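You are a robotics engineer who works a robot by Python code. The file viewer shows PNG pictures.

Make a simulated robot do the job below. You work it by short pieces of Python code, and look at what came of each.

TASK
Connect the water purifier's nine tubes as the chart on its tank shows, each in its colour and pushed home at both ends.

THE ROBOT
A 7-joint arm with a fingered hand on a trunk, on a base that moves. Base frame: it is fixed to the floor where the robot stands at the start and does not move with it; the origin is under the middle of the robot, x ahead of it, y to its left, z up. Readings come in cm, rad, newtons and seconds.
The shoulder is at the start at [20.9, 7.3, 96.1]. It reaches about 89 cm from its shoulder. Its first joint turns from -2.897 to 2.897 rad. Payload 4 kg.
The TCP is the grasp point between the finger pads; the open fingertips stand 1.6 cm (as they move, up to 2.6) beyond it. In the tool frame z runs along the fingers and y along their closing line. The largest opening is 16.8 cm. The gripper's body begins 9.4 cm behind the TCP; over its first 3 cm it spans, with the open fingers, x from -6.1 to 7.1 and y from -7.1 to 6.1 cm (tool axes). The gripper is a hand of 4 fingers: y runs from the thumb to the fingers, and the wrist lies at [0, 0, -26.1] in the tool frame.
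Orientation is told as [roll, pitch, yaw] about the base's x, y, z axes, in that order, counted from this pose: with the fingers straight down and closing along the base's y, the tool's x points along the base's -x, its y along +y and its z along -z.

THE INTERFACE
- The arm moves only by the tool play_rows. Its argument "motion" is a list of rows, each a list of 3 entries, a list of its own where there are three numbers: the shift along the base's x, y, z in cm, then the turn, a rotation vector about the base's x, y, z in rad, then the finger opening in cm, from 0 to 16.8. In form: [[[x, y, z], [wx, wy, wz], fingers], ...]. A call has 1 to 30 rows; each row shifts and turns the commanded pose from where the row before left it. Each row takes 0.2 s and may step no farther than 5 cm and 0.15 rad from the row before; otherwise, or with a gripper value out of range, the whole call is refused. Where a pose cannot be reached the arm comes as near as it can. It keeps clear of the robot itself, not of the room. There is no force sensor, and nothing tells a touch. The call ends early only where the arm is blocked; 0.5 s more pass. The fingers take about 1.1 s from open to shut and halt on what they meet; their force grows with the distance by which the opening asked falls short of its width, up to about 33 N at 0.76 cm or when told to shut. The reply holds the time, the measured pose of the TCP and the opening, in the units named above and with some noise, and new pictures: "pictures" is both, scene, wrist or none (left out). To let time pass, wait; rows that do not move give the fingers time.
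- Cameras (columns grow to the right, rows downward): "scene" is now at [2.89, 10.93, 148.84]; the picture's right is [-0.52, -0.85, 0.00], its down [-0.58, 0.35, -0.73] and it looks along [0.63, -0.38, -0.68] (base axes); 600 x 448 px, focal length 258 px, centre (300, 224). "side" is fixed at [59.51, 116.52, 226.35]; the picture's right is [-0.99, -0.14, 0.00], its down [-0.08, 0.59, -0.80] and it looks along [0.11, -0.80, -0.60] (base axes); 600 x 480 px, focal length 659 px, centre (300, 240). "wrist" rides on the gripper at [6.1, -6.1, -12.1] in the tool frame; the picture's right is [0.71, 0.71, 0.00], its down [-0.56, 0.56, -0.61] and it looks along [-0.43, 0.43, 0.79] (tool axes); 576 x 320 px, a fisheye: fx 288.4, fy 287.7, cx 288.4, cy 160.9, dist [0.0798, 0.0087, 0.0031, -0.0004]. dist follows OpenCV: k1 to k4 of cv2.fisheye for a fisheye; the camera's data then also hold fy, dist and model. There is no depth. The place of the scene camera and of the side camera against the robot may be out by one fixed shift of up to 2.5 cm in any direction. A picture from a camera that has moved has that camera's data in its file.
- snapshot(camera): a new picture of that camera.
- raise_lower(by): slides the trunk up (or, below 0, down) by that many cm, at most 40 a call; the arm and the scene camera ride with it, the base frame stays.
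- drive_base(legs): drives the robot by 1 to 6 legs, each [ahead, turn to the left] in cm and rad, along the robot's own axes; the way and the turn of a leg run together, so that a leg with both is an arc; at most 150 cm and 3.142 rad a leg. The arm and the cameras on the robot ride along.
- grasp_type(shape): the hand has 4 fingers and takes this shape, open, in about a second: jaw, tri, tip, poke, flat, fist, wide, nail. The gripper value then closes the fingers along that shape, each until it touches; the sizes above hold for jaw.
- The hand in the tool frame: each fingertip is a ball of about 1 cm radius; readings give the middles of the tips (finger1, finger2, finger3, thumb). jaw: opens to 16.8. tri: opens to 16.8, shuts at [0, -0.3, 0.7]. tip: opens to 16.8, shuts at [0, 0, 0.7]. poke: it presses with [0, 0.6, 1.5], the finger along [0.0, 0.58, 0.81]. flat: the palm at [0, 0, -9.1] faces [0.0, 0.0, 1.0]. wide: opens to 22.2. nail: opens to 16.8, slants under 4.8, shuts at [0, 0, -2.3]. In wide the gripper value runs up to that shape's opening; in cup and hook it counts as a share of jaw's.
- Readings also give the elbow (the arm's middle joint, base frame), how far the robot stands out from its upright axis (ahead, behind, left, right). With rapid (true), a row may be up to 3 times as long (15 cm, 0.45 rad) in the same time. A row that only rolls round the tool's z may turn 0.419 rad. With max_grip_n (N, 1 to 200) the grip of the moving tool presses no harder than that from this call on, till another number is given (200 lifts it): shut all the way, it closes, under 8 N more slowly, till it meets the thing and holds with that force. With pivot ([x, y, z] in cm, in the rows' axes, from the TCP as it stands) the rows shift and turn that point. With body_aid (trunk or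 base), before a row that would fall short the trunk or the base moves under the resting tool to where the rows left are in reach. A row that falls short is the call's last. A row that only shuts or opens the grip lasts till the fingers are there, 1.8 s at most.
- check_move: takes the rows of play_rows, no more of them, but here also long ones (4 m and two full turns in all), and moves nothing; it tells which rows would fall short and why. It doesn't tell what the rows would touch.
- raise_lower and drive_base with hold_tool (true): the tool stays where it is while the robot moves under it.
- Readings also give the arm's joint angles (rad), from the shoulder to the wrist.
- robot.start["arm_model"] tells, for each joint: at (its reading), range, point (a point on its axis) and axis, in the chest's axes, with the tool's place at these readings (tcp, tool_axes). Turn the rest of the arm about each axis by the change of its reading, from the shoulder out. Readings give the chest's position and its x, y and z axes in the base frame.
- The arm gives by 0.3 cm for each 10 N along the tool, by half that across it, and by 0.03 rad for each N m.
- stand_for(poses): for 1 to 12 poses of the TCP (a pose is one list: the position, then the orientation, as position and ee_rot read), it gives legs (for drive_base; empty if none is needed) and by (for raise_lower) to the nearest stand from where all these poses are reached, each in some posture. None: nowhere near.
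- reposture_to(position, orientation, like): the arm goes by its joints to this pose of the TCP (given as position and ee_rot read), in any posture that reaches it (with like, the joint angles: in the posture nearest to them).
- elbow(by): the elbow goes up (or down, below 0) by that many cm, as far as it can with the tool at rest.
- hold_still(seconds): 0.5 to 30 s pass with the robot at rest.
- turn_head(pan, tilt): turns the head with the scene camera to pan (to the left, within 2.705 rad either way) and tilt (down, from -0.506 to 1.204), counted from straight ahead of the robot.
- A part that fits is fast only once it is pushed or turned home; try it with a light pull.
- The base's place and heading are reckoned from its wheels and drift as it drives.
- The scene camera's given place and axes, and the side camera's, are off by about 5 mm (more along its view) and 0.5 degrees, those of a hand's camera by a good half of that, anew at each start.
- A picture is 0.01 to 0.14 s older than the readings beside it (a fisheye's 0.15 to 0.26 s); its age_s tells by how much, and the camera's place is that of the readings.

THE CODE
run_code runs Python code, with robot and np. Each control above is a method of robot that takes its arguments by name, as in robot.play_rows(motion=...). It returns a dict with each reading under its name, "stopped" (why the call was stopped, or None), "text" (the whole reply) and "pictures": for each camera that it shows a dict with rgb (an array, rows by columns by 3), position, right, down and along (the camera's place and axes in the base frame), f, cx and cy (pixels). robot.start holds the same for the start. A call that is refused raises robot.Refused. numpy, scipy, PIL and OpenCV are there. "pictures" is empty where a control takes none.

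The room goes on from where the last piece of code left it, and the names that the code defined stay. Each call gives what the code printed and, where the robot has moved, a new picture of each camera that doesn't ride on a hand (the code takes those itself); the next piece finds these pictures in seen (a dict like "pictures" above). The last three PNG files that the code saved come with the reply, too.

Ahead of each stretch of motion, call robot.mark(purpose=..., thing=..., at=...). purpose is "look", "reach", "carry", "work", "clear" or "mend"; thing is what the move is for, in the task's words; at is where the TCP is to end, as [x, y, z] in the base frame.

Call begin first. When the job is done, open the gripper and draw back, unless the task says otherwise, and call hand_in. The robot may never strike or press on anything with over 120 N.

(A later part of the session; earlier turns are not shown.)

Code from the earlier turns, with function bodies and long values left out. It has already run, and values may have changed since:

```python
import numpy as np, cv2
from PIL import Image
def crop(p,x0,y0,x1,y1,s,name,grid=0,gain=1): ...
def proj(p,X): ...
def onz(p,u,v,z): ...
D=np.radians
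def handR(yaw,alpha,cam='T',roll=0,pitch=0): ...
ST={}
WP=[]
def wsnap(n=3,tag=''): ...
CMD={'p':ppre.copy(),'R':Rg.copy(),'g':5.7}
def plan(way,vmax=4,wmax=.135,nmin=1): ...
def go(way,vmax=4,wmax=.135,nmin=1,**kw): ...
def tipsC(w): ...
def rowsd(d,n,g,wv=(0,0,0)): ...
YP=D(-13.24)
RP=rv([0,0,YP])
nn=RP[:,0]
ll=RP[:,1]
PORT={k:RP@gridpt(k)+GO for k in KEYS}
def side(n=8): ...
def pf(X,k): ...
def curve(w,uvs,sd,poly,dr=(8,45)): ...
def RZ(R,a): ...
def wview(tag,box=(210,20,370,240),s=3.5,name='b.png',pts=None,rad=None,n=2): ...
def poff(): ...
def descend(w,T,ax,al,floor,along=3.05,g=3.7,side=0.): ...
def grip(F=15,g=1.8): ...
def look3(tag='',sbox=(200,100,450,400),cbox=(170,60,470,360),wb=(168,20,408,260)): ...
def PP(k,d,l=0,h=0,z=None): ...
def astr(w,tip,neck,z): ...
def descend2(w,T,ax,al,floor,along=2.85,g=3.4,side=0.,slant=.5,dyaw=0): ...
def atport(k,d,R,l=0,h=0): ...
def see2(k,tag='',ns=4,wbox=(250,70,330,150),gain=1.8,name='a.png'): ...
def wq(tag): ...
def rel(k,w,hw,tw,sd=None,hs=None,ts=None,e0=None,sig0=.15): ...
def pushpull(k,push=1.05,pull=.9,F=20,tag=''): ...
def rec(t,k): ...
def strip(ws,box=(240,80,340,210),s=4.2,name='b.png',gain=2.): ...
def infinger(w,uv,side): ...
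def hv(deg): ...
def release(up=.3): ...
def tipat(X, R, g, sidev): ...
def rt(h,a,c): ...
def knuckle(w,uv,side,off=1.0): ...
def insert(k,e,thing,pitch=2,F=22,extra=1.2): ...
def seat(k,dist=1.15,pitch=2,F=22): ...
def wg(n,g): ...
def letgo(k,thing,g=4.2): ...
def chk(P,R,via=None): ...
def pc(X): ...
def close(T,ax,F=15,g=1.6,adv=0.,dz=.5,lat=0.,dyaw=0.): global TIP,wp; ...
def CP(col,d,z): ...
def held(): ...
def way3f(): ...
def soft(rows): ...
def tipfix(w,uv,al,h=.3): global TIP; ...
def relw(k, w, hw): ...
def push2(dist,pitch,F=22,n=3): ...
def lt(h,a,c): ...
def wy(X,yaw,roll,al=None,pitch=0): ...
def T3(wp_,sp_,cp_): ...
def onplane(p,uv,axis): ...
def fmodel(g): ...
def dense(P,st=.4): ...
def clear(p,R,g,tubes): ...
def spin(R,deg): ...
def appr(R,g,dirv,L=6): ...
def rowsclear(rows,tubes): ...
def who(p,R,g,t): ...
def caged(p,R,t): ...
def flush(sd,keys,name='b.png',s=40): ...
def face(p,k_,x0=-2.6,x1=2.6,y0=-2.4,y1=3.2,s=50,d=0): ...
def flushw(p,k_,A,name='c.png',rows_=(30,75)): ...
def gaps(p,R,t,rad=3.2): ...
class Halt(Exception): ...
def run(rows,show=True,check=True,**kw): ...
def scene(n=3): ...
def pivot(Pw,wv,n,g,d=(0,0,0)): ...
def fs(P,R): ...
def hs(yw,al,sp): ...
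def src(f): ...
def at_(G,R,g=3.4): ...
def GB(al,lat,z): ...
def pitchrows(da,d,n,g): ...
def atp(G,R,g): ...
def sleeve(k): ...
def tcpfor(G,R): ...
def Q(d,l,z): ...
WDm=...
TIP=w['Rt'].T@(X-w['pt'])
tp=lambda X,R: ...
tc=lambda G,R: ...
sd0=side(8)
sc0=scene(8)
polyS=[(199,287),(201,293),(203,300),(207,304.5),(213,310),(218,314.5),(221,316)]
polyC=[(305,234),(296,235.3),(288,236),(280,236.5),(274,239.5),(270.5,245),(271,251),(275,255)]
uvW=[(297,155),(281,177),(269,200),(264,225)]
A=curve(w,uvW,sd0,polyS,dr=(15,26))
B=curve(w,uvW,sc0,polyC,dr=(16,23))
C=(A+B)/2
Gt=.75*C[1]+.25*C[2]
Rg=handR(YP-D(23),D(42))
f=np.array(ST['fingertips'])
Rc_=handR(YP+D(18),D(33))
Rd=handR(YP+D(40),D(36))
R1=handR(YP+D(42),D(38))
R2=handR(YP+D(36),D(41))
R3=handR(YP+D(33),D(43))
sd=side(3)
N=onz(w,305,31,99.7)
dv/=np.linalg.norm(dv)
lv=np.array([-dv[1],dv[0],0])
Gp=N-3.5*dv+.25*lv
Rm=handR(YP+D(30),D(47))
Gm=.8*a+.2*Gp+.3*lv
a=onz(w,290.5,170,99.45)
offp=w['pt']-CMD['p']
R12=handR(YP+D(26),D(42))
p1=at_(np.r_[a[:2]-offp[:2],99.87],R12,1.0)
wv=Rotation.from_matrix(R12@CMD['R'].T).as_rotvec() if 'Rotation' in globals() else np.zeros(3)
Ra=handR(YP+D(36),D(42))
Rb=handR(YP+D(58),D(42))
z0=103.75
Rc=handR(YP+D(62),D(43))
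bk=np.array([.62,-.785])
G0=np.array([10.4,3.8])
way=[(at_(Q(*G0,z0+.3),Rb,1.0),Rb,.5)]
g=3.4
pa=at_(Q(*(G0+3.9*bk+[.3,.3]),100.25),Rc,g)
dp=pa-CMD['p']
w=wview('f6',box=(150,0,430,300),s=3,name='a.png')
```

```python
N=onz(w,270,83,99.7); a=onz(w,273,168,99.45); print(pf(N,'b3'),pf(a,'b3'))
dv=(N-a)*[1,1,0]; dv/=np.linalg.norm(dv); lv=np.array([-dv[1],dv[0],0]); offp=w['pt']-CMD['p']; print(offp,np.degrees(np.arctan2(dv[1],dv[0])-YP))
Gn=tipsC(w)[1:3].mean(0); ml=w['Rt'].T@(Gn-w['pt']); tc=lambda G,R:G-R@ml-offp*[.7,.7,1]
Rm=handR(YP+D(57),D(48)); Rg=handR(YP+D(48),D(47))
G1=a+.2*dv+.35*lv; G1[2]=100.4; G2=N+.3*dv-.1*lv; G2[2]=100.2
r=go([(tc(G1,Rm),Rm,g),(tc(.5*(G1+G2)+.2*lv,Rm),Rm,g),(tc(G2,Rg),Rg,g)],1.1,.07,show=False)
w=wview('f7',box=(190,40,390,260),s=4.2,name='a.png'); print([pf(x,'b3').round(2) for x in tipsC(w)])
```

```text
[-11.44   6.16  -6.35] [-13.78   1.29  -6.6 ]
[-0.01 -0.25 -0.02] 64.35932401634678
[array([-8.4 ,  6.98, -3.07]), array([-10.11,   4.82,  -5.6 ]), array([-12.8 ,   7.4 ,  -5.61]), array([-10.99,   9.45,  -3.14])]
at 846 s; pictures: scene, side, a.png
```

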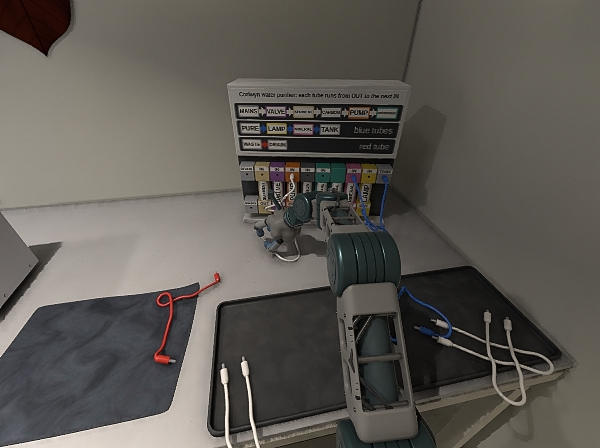

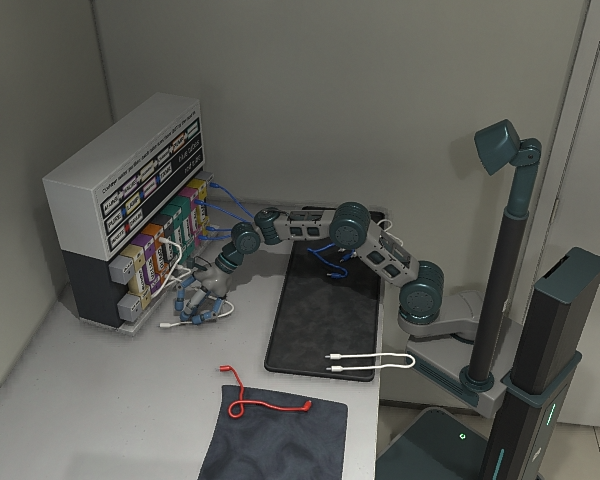

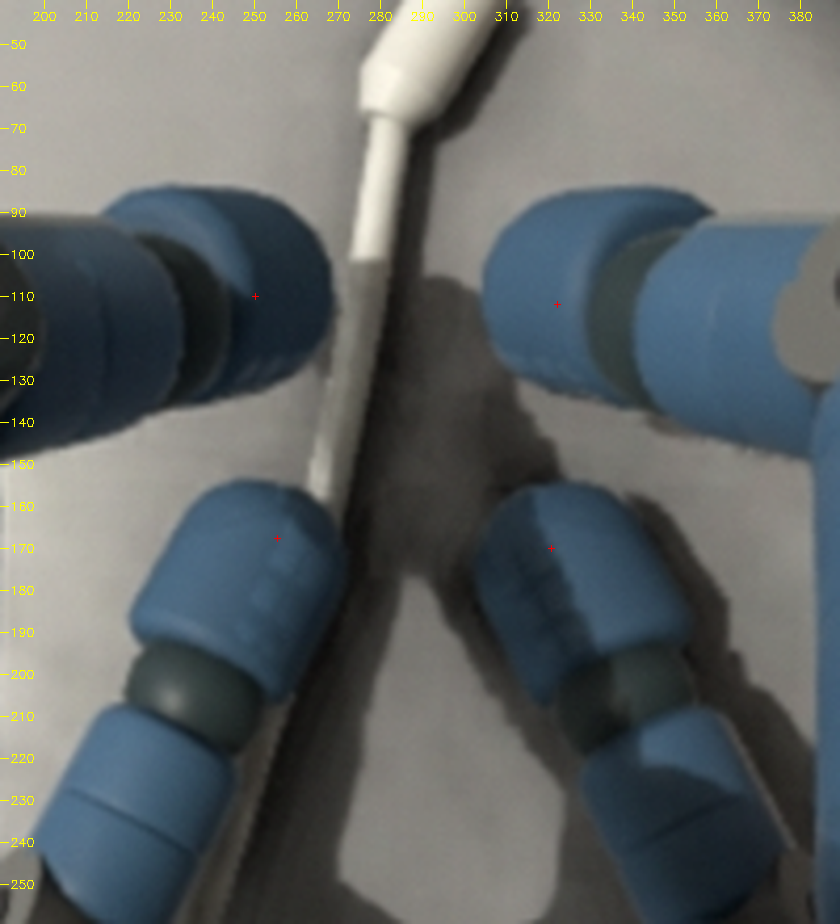

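```python
N=onz(w,282.5,67,99.7); a=onz(w,265,168,99.45); print(pf(N,'b3'),pf(a,'b3'))
dv=(N-a)*[1,1,0]; dv/=np.linalg.norm(dv); lv=np.array([-dv[1],dv[0],0]); offp=w['pt']-CMD['p']; print(offp,np.degrees(np.arctan2(dv[1],dv[0])-YP))
Gn=tipsC(w)[1:3].mean(0); ml=w['Rt'].T@(Gn-w['pt']); tc=lambda G,R:G-R@ml-offp*[.7,.7,1]
Rm=handR(YP+D(43),D(47)); Rg=handR(YP+D(30),D(44))
G1=a+.1*dv+.1*lv; G1[2]=100.6; G2=N-1.3*dv-.35*lv; G2[2]=100.2
r=go([(tc(G1,Rm),Rm,g),(tc(.5*(G1+G2),Rm),Rm,g),(tc(G2,Rg),Rg,g)],1.1,.07,show=False)
w=wview('f8',box=(190,40,390,260),s=4.2,name='a.png'); print([pf(x,'b3').round(2) for x in tipsC(w)])
```

```text
[-7.39 11.19 -6.35] [-12.42   7.13  -6.6 ]
[-0.3  -0.37  0.09] 38.93334942059986
[array([-4.76,  9.86, -3.04]), array([-6.92,  8.41, -5.71]), array([-8.9 , 11.73, -5.79]), array([-6.44, 13.02, -3.12])]
at 849 s; pictures: scene, side, a.png
```

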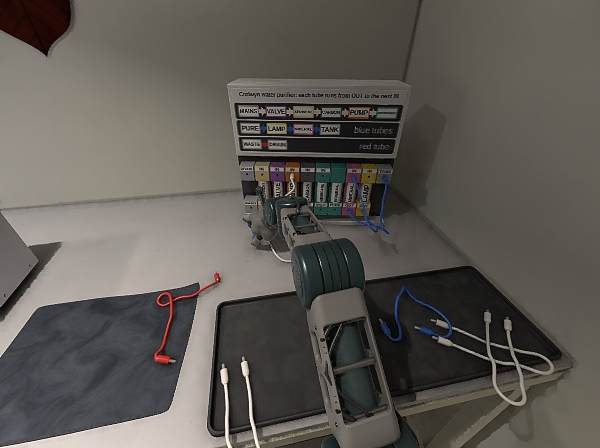

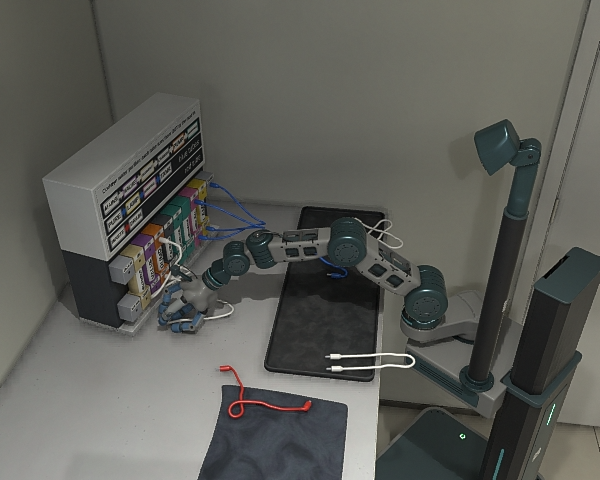

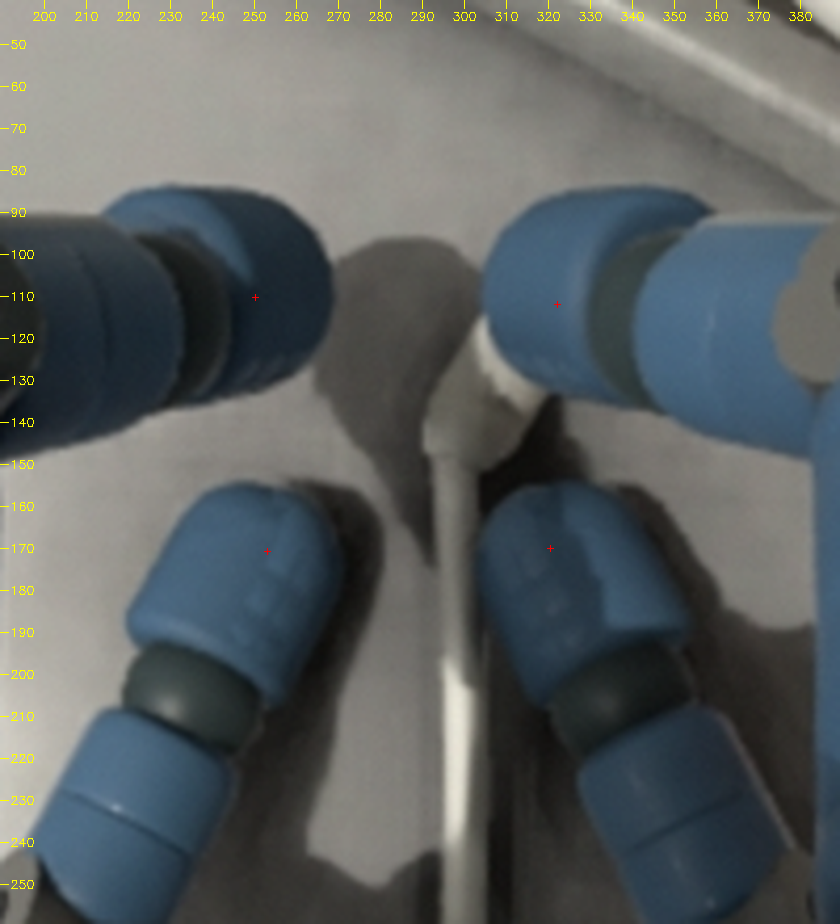

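```python
N=onz(w,297,149,99.75); A1=onz(w,292,134,99.75); A2=onz(w,304,115,99.75); ax=(A2-A1)/np.linalg.norm(A2-A1); T=N+4.05*ax
yw=np.arctan2(ax[1],ax[0]); print(pf(N,'b3'),np.degrees(yw-YP))
Rg=handR(yw+D(10),D(36.5)); Rm=handR(yw+D(19),D(42)); lv=np.array([-ax[1],ax[0],0])
Gn=tipsC(w)[1:3].mean(0); ml=w['Rt'].T@(Gn-w['pt']); offp=w['pt']-CMD['p']; print(offp)
tc=lambda G,R:G-R@ml-offp*[.7,.7,1]
G=T-3.1*ax; G[2]=100.03; Gm=N-.8*ax-.25*lv; Gm[2]=100.15
r=go([(tc(Gm,Rm),Rm,g),(tc(G,Rg),Rg,g)],.8,.07,show=False); held()
w=wview('f9',box=(190,60,390,260),s=4.5,name='a.png')
print([pf(x,'b3').round(2) for x in tipsC(w)],tipsC(w)[:,2])
```

```text
[-6.44 10.22 -6.3 ] -1.4248480905280188
[ 0.16 -0.39  0.21]
t 850.6 d 3.6 g 3.27
[array([-3.14,  8.7 , -2.98]), array([-5.21,  8.33, -5.9 ]), array([-5.74, 11.89, -5.94]), array([-3.54, 12.26, -3.04])] [103.07 100.15 100.11 103.01]
at 851 s; pictures: scene, side, a.png
```

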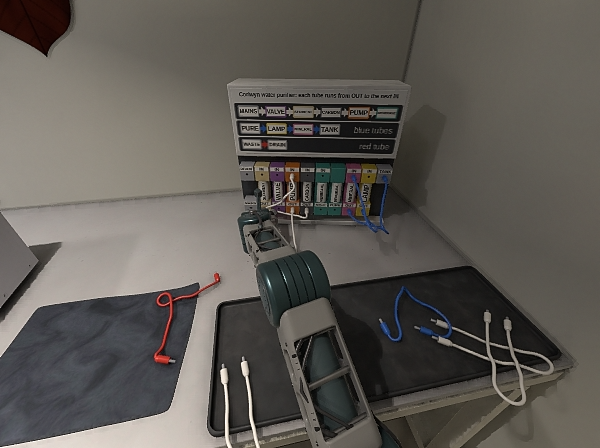

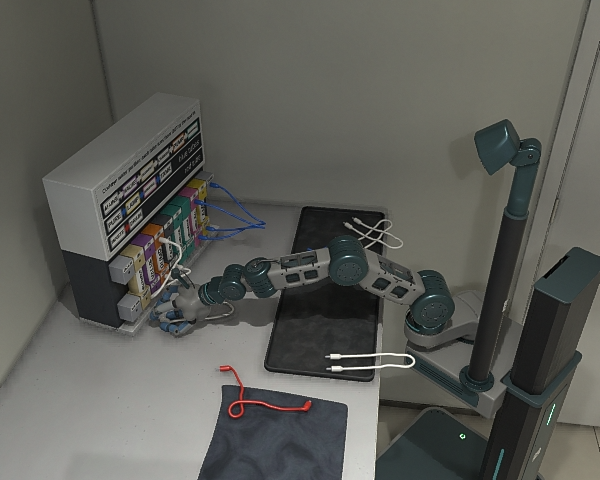

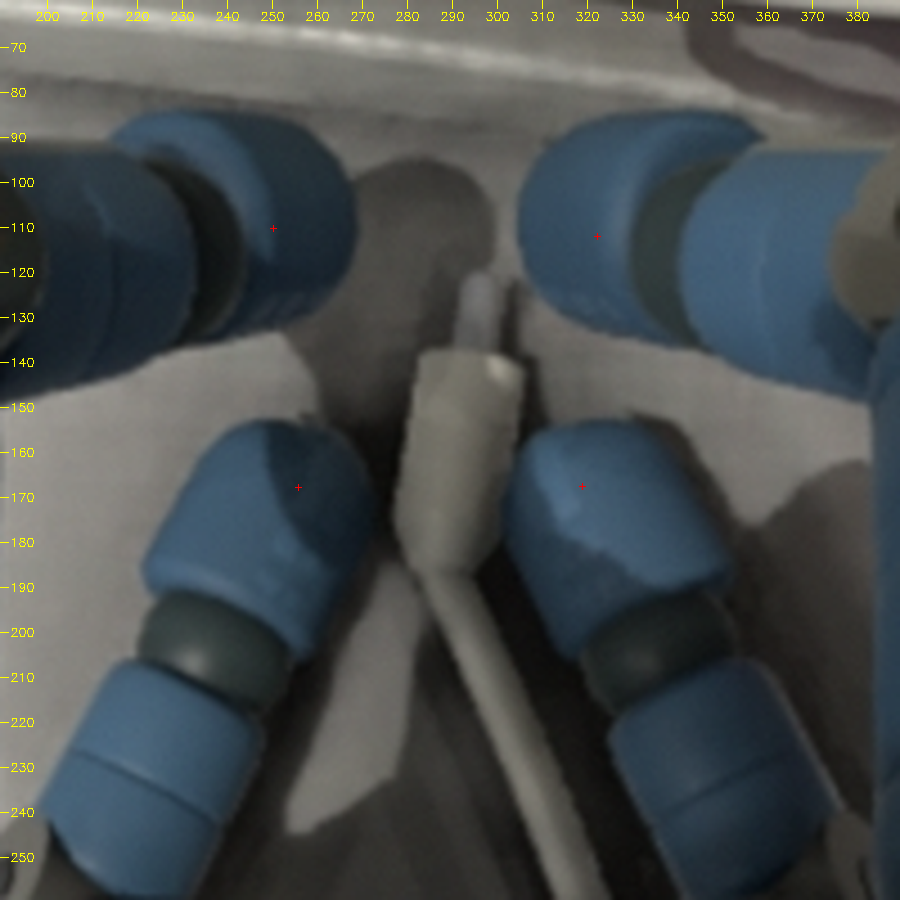

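```python
T,ax=astr(w,(296.5,120),(287.5,187),99.75)
Gn=tipsC(w)[1:3].mean(0); lv=np.array([-ax[1],ax[0],0])
r=run(pivot(Gn,[0,0,-D(2)],1,g,d=np.array([0,0,-.16])-.12*ax-.1*lv),show=False)
w=wq('low'); print(tipsC(w)[:,2], 'cmd-act',(CMD['p']-w['pt']).round(2))
axh=close(T,ax,F=15,g=1.5,dz=.56); print(held())
w=wview('f10',box=(190,60,390,260),s=4.5,name='a.png',pts=[wp['pt']+wp['Rt']@TIP]); print(tipsC(w)[:,2], 'cmd-act',(CMD['p']-w['pt']).round(2))
```

```text
tip [113.84  -9.84  99.75] len 4.2 heading -12.5
along 3.17 lat -0.15 h 0.38
[103.09 100.1  100.1  103.04] cmd-act [ 0.    0.31 -0.39]
along 3.17 h 0.27 g 2.91 [[0.48, -0.62, -0.16], [-1.2, -1.29, 0.3], [-1.28, 1.29, 0.33], [0.93, 0.86, 0.12]] TIP [ 0.38 -0.29  3.04] [292.13 114.08]
t 852.3 d 2.58 g 2.91
True
[101.69 100.06  99.98 101.89] cmd-act [ 0.02  0.43 -0.22]
at 853 s; pictures: scene, side, a.png
```

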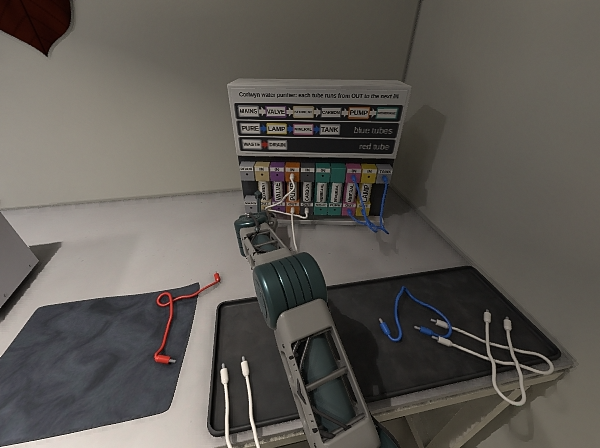

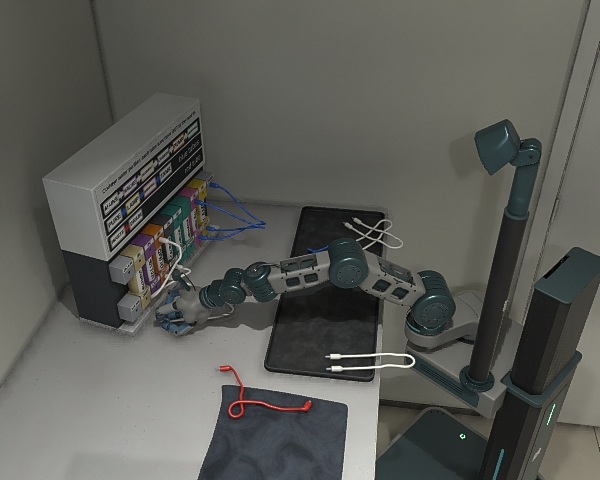

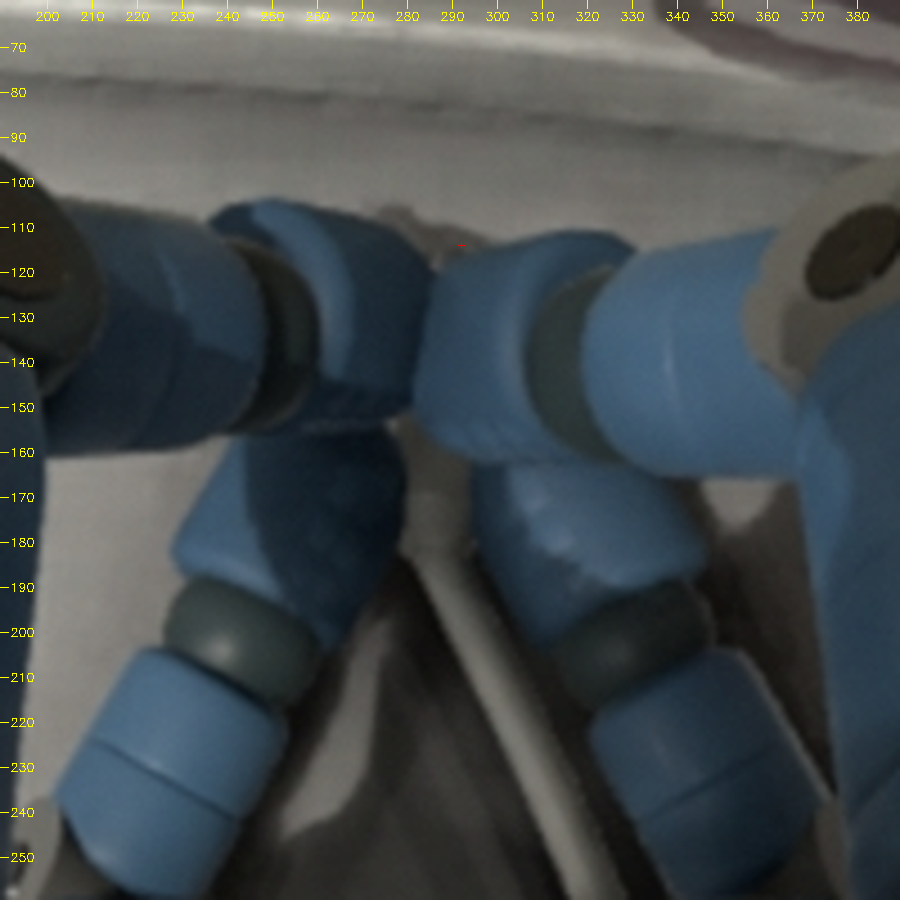

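```python
tipfix(w,(289,114.3),36.5,h=.27); g=1.5
R0=CMD['R'].copy(); Rt5=handR(YP+D(1.5),D(35.5),roll=D(14)); Ra=handR(YP+D(14),D(36),roll=D(3)); Rb=handR(YP+D(10),D(35.5),roll=D(9))
way=[(CMD['p']+[0,0,1.3]-1.2*nn,R0,g),(tp(Q(7,8.5,104),R0),R0,g),(tp(Q(11,4.5,110),Ra),Ra,g),(tp(Q(10.5,-2.5,114.5),Rb),Rb,g),(tp(Q(6.5,-9,118.3),Rt5),Rt5,g),(atport('t5',.95,Rt5,l=.1,h=-.05),Rt5,g)]
rows=plan(way,2.2,.1); print(len(rows),rowsclear(rows,{'wd':WDm}))
robot.mark(purpose='carry',thing='white tube, second plug to MEMBRANE IN',at=way[-1][0].tolist())
r=run(rows,show=False); held()
w,sd=see2('t5','pre t5',ns=10,wbox=(255,80,325,190)); print(w['corr'], pf(tipsC(WP[-1])[1:3].mean(0),'t5'))
crop(sd,172,208,198,234,30,'b.png',grid=2,gain=1.3); w2=wsnap(4,'e2'); crop(w2,268,90,308,126,22,'c.png',grid=5,gain=2.2)
```

```text
TIP [ 0.4  -0.1   2.98]
19 {'wd': 2.1, 'tab': -0.1, 'face': 1.3}
t 857.5 d 2.64 g 2.89
pre t5 ['t5', 't8'] res 0.02 tip [-1.    0.01  0.09] off cmd [-0.05 -0.1   0.13] chest [ 0.04 -0.16  0.08] g 2.89 [[0.48, -0.62, -0.16], [-1.31, -1.29, 0.42], [-1.33, 1.34, 0.29], [0.93, 0.86, 0.12]]
[-0.03  0.16  0.06 -0.    0.    0.  ] [-4.05 -0.13  0.18]
at 862 s; pictures: scene, side, a.png, b.png, c.png
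```

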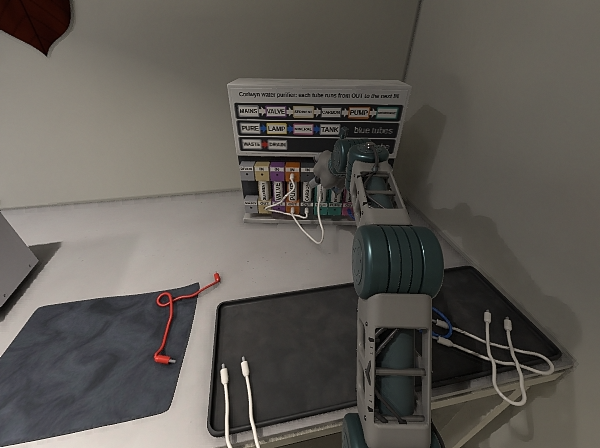

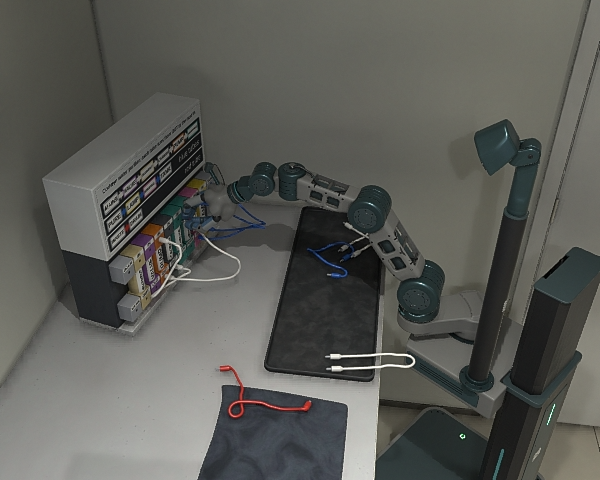

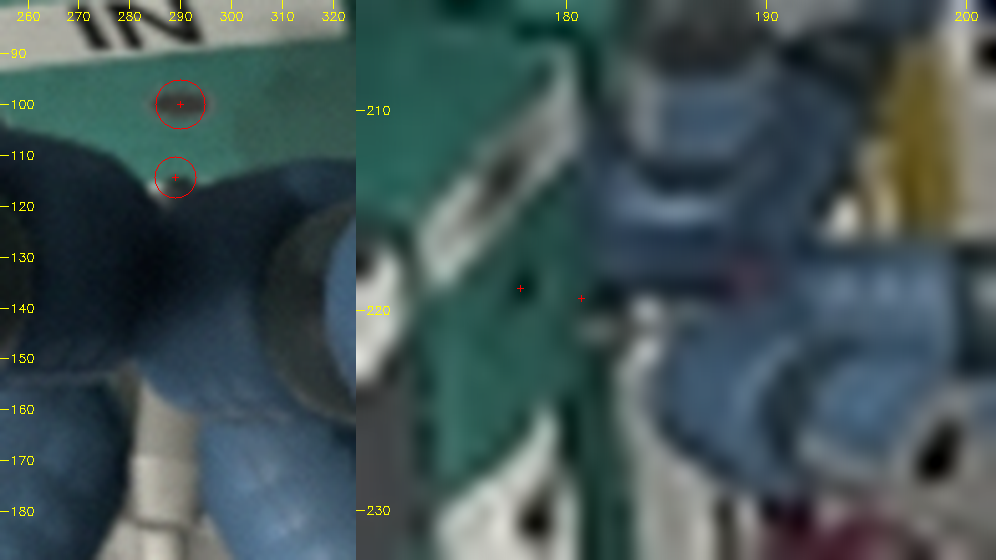

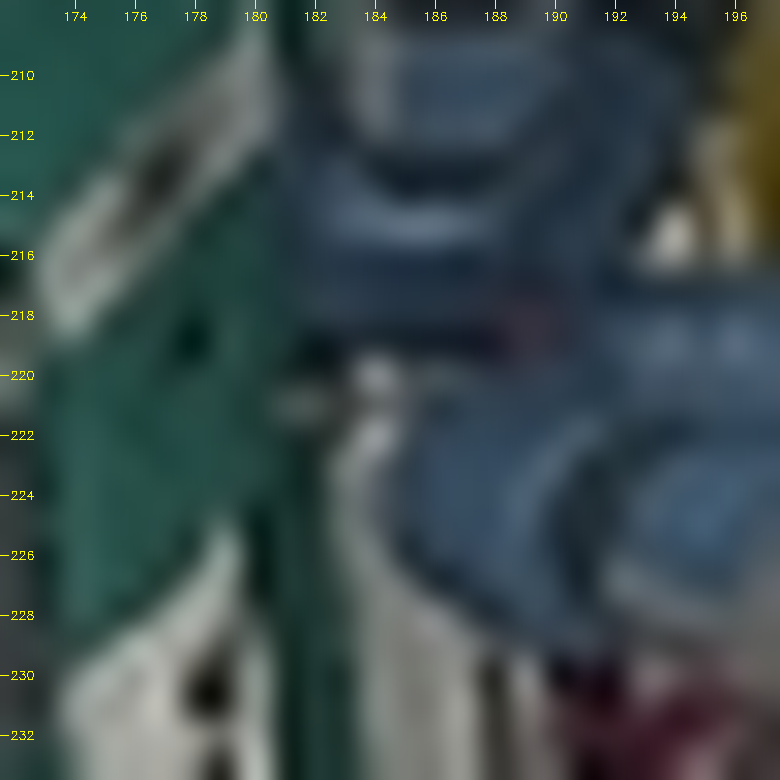

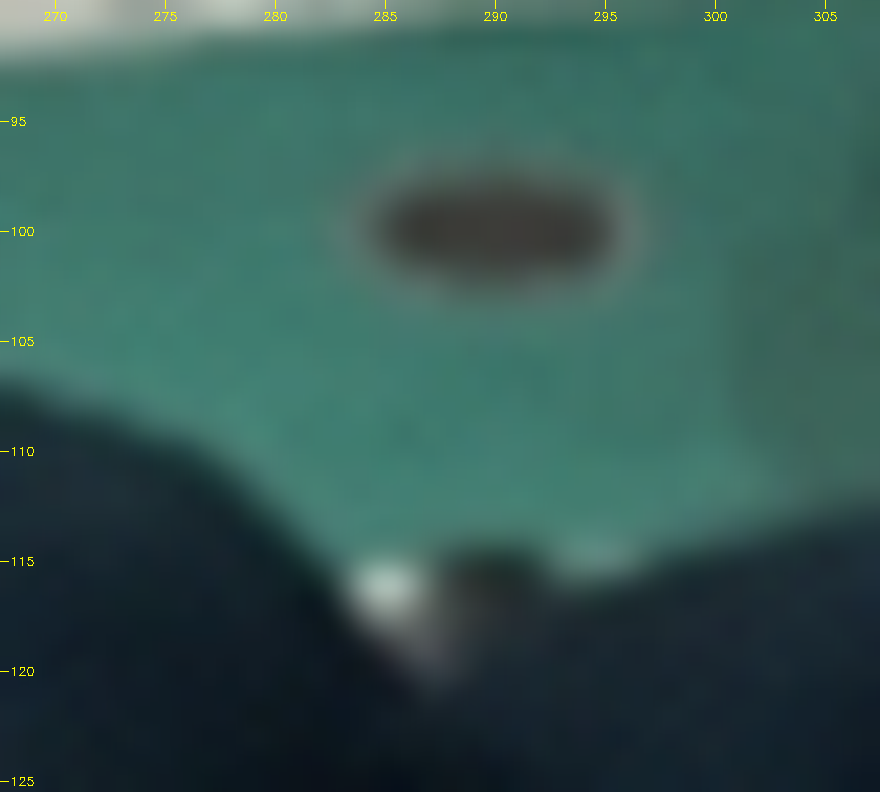

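```python
k='t5'
robot.mark(purpose='work',thing='white tube, plug into MEMBRANE IN',at=list(CMD['p']+nn*2.3))
r=run(rowsd(RP@np.array([.72,-.01,0]),3,1.5),show=False,max_grip_n=20); held()
w,sd=see2('t5','near t5',ns=10,wbox=(255,90,325,190)); print(pf(tipsC(w)[1:3].mean(0),'t5'))
crop(sd,170,208,196,234,30,'b.png',grid=2,gain=1.4); w2=wsnap(5,'e3'); crop(w2,268,96,308,128,22,'c.png',grid=5,gain=2.4)
```

```text
t 863.5 d 2.48 g 2.74
near t5 ['t8'] res -1 tip [-0.24 -0.1   0.07] off cmd [-0.01 -0.2   0.12] chest [ 0.04 -0.16  0.08] g 2.74 [[0.45, -0.5, -0.2], [-1.24, -1.29, 0.32], [-1.16, 1.19, 0.38], [0.84, 0.88, 0.06]]
[-3.31 -0.2   0.31]
at 868 s; pictures: scene, side, a.png, b.png, c.png
```

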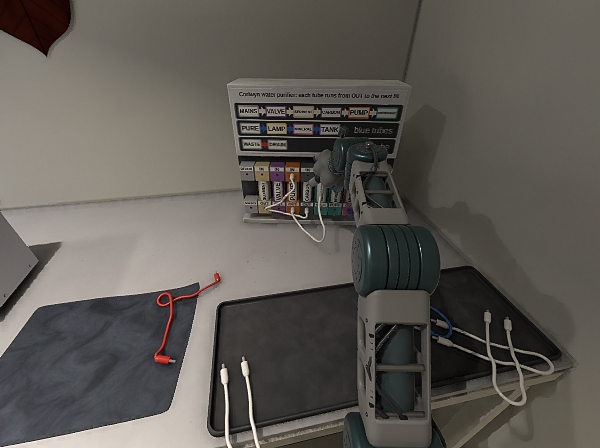

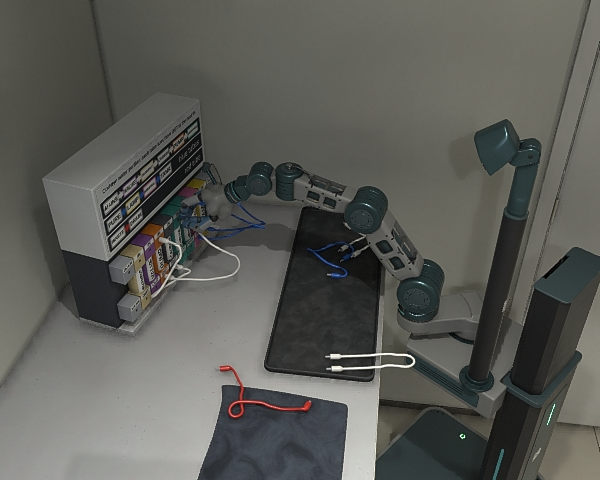

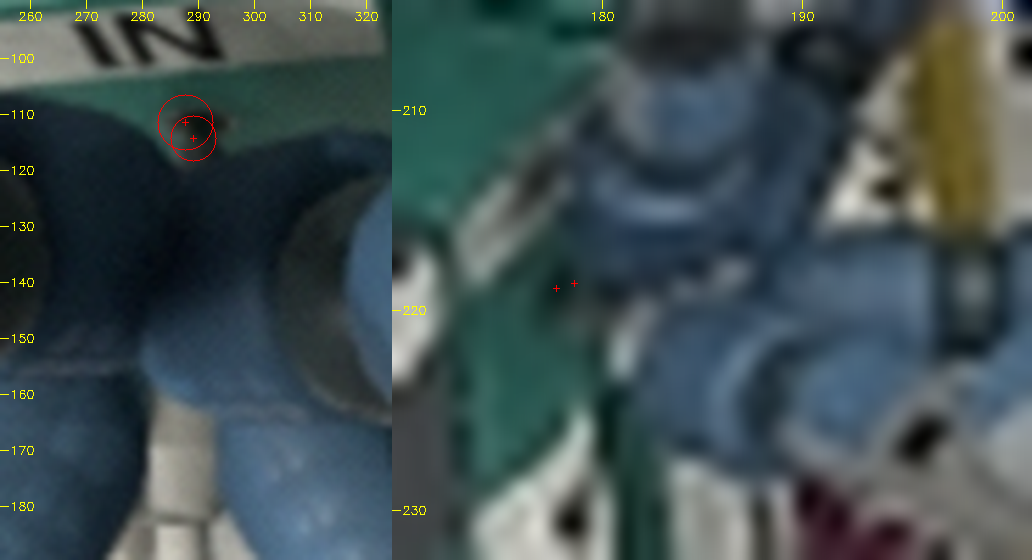

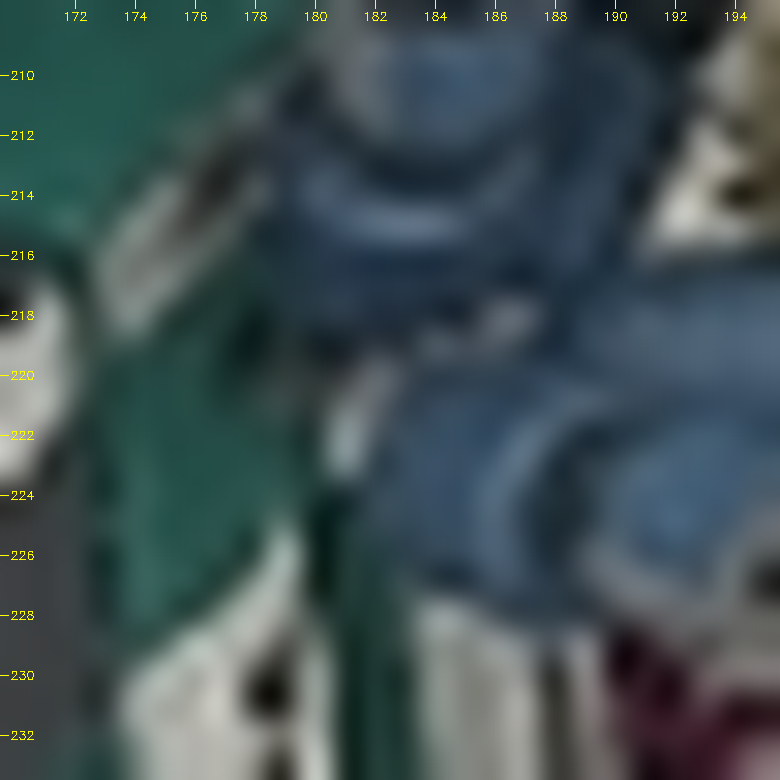

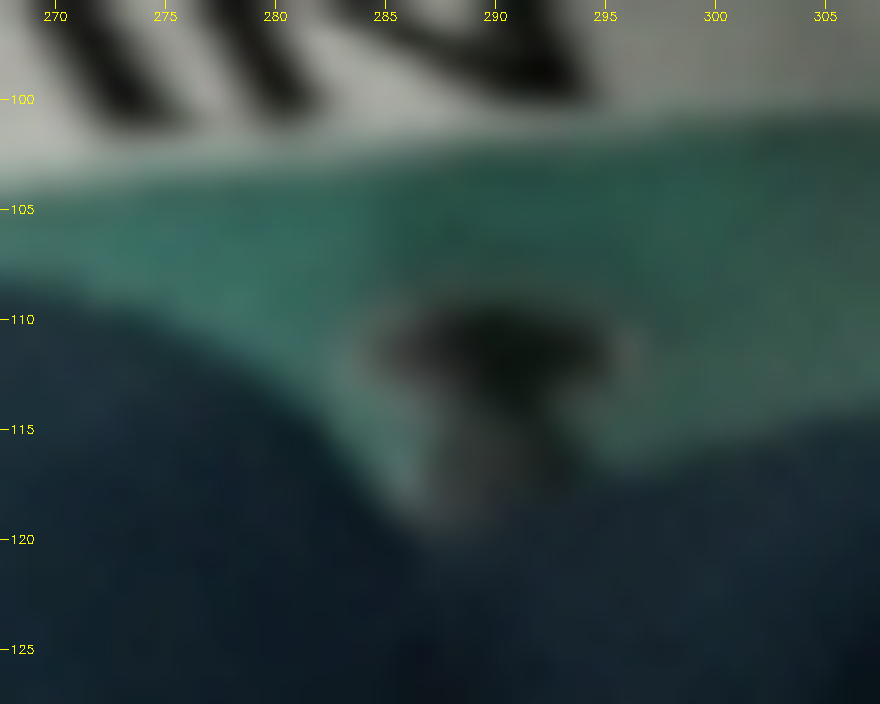

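```python
print([ (x['tag'],round(np.degrees(np.arcsin(-x['Rt'][2,2])),1)) for x in WP[-8:]])
sdA=sd
Pw=CMD['p']+CMD['R']@TIP
r=run(pivot(Pw,-ll*D(2.5),2,1.5,d=-.15*nn+[0,0,.35]),show=False); held()
w,sd=see2('t5','near t5',ns=14,wbox=(255,90,325,190)); print(pf(tipsC(w)[1:3].mean(0),'t5'))
def axv(sd,k,name,box=None,s=36,gain=1.5):
    u=np.round(proj(sd,PORT[k])).astype(int); x0,y0=u[0]-6,u[1]-9; crop(sd,x0,y0,x0+22,y0+20,s,name,grid=2,gain=gain); im=np.array(Image.open(name))
    vd=PORT[k]-sd['position']; up=np.cross(nn,vd); up/=np.linalg.norm(up)
    for off,d0,d1,c in ((.25,0,1.5,(255,255,0)),(-.25,0,1.5,(255,255,0)),(.65,1.3,3.5,(255,0,0)),(-.65,1.3,3.5,(255,0,0))):
        a,b=[((proj(sd,PORT[k]-d*nn+off*up)+.5-[x0,y0])*s).astype(int) for d in (d0,d1)]; cv2.line(im,tuple(a),tuple(b),c,1)
    Image.fromarray(im).save(name)
axv(sd,'t5','b.png'); w2=wsnap(5,'e4'); crop(w2,268,96,308,128,22,'c.png',grid=5,gain=2.4)
```

```text
[('f9', np.float64(36.5)), ('low', np.float64(36.1)), ('pinched', np.float64(36.2)), ('f10', np.float64(36.2)), ('pre t5', np.float64(34.2)), ('e2', np.float64(34.2)), ('near t5', np.float64(34.3)), ('e3', np.float64(34.3))]
t 871.1 d 2.48 g 2.74
near t5 ['t8'] res -1 tip [-0.36 -0.27  0.45] off cmd [ 0.03 -0.37  0.16] chest [ 0.03 -0.17  0.08] g 2.74 [[0.45, -0.5, -0.2], [-1.24, -1.29, 0.32], [-1.16, 1.19, 0.38], [0.84, 0.88, 0.06]]
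[-3.43 -0.37  0.56]
at 877 s; pictures: scene, side, a.png, b.png, c.png
```

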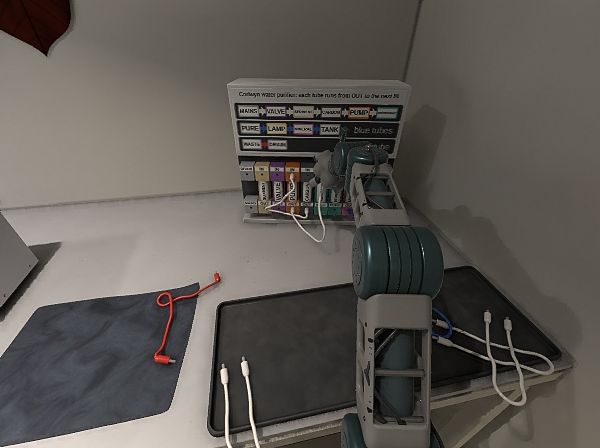

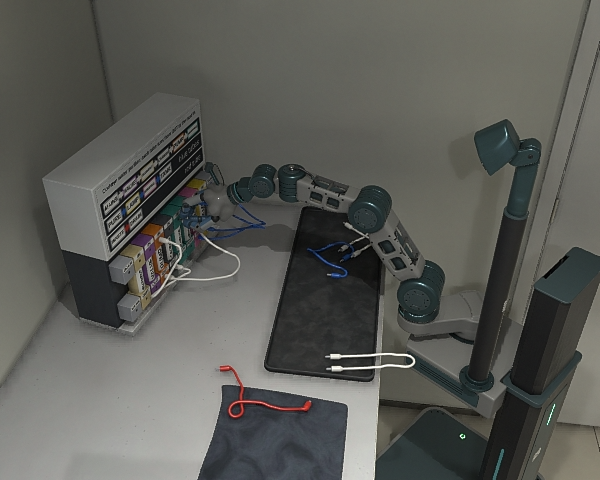

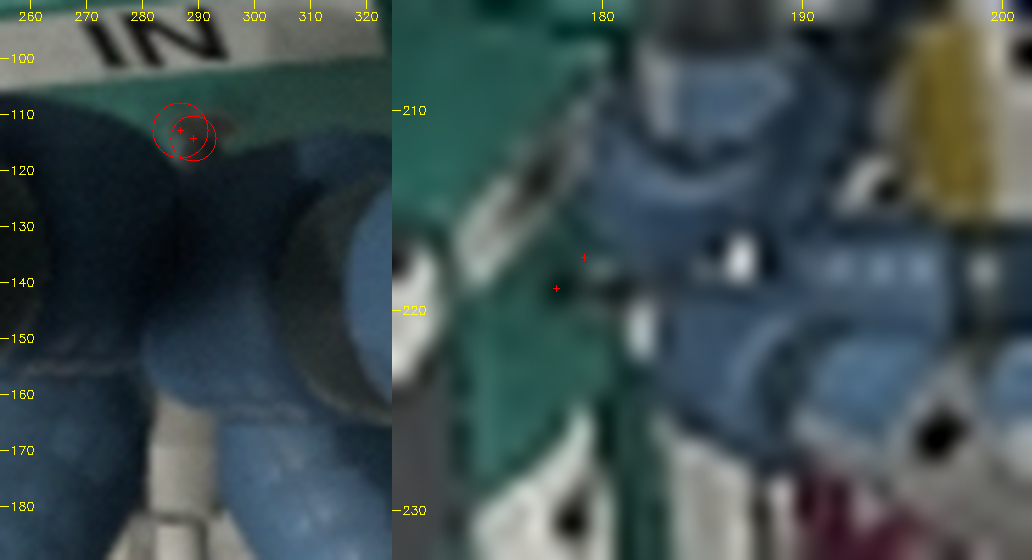

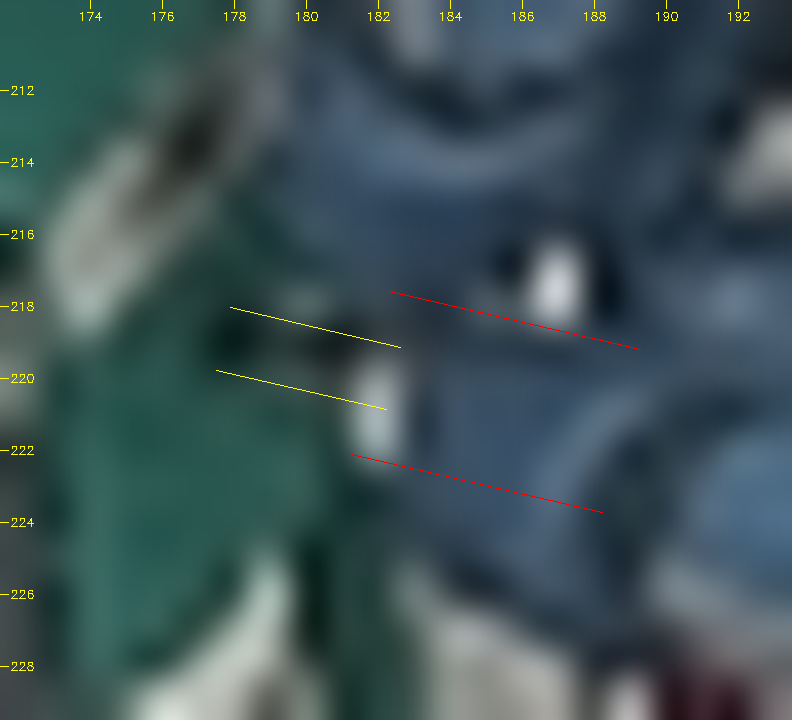

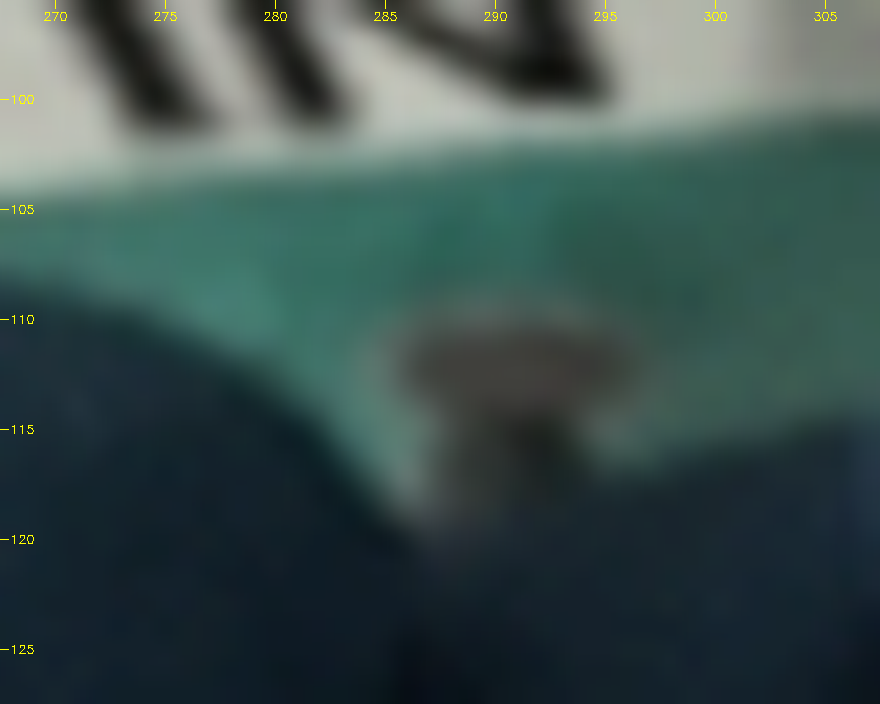

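```python
def necksh(wa,wb):
    a=cv2.resize(wa['rgb'][160:192,274:302].astype(np.float32).mean(2),None,fx=5,fy=5,interpolation=cv2.INTER_CUBIC); b=cv2.resize(wb['rgb'][160:192,274:302].astype(np.float32).mean(2),None,fx=5,fy=5,interpolation=cv2.INTER_CUBIC)
    c=cv2.matchTemplate(b,a[35:130,40:100],cv2.TM_CCOEFF_NORMED); iy,ix=np.unravel_index(c.argmax(),c.shape); return (ix-40)/5,(iy-35)/5,round(float(c.max()),2)
def creep(k,steps,w0,lat=0,up=0,lim=.9,offlim=-.2):
    ws=[w0]; o0=(RP.T@(w0['pt']-CMD['p']))[0]
    for i,s in enumerate(steps):
        run(rowsd(RP@np.array([s,lat*(i==0),up*(i==0)]),1,CMD['g']),show=False,check=False); w_=wsnap(2,'creep'); ws.append(w_)
        sh=necksh(w0,w_); f=np.array(ST['fingertips']); o=(RP.T@(w_['pt']-CMD['p'])); d=np.linalg.norm(f[1]-f[2])
        print('step',s,'shift',sh,'d',round(d,2),'off',o.round(2),'low',pf(tipsC(w_)[1:3].mean(0),k).round(2))
        if max(abs(sh[0]),abs(sh[1]))>lim or o[0]-o0<offlim: break
    im=np.hstack([np.array(Image.fromarray(np.clip(x['rgb'][100:195,272:306]*2.,0,255).astype(np.uint8)).resize((34*6,95*6),Image.LANCZOS)) for x in ws]); Image.fromarray(im).save('a.png'); return ws[-1]
w1=creep('t5',[.33,.15,.15,.2],w2,lat=-.04)
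sd=side(8); axv(sd,'t5','b.png')
```

```text
step 0.33 shift (np.float64(-0.2), np.float64(-0.2), 0.91) d 2.48 off [-0.03 -0.39  0.06] low [-3.16 -0.43  0.46]
step 0.15 shift (np.float64(-8.0), np.float64(-7.0), 0.74) d 1.4 off [ 0.02 -0.27  0.07] low [-2.98 -0.44  1.01]
at 881 s; pictures: scene, side, a.png, b.png
```

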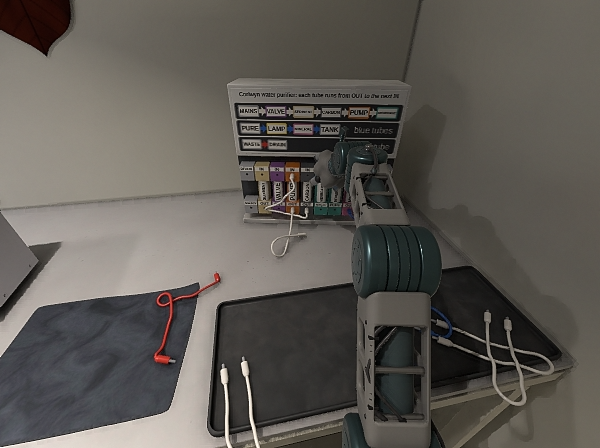

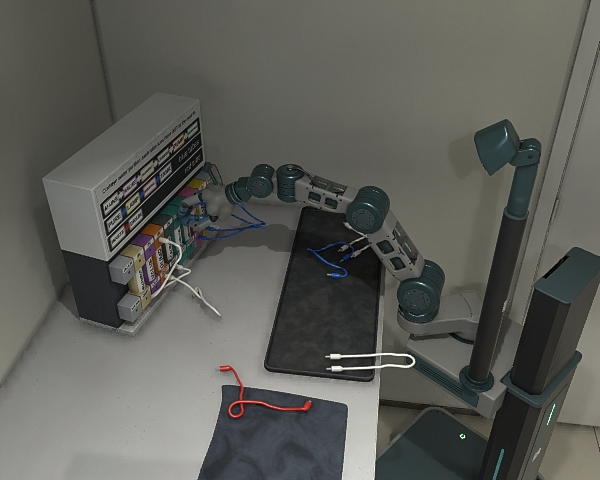

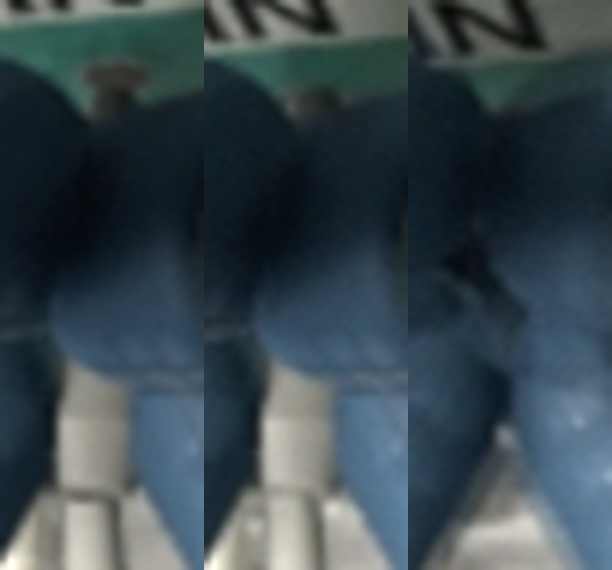

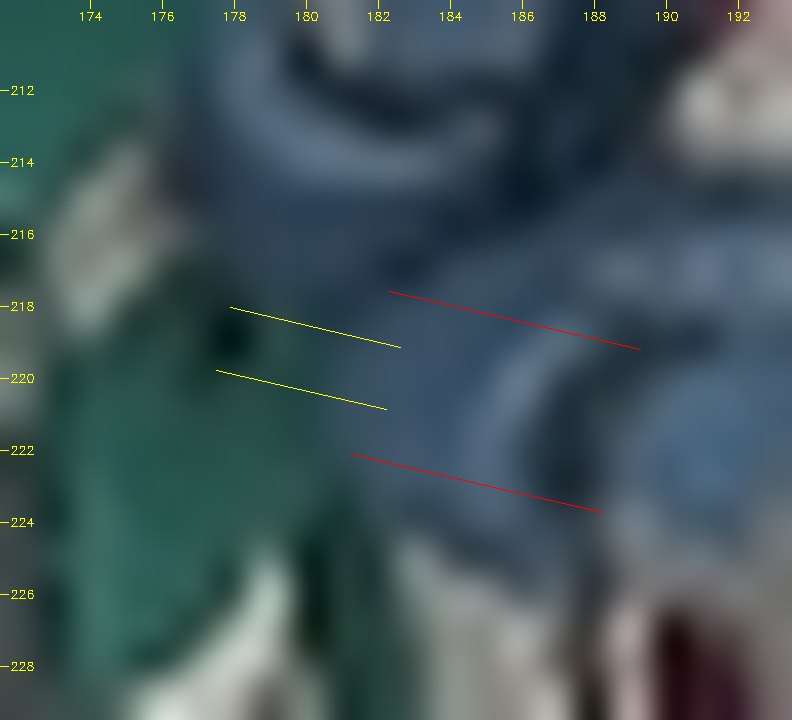

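```python
sd0=side(8); crop(sd0,170,260,250,330,11,'b.png',grid=10,gain=1.1)
sc0=scene(8); crop(sc0,255,215,325,265,13,'c.png',grid=10,gain=1.1)
Rv=handR(YP-D(20),D(42)); Rm=handR(YP-D(3),D(38),roll=D(6))
way=[(CMD['p']-2*nn,CMD['R'],2.2),(at_(Q(8,-8.5,118),Rm,3.4),Rm,3.4),(at_(Q(12.5,-1.5,114),Rv,3.4),Rv,3.4),(at_(Q(13.2,2.6,106.5),Rv,3.4),Rv,3.4)]
robot.mark(purpose='mend',thing='white tube, loose leg',at=way[-1][0].tolist())
r=go(way,3,.1,show=False,max_grip_n=20)
w=wview('g1',box=(110,0,470,320),s=2.6,name='a.png')
for hy in (20,45):
  for al in (75,85):
    for d_ in (11,13,15):
        R=handR(YP+D(hy),D(al)); print(hy,al,d_,robot.check_move(motion=plan([(Q(d_,3,104),R,1.)],40,3)[:30])['text'][:60].replace('\n',' '))
```

```text
20 75 11 would fall short: row 1 (row 1: the arm can't take that pose
20 75 13 every row is in reach fingertips at the last pose, as now be
20 75 15 every row is in reach fingertips at the last pose, as now be
20 85 11 would fall short: row 1 (row 1: the arm can't take that pose
20 85 13 would fall short: row 1 (row 1: the arm can't take that pose
20 85 15 would fall short: row 1 (row 1: the arm can't take that pose
45 75 11 would fall short: row 1 (row 1: the arm can't take that pose
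45 75 13 would fall short: row 1 (row 1: the arm can't take that pose
45 75 15 would fall short: row 1 (row 1: the arm can't take that pose
45 85 11 would fall short: row 1 (row 1: the arm can't take that pose
45 85 13 would fall short: row 1 (row 1: the arm can't take that pose
45 85 15 would fall short: row 1 (row 1: the arm can't take that pose
at 884 s; pictures: scene, side, b.png, c.png, a.png
```

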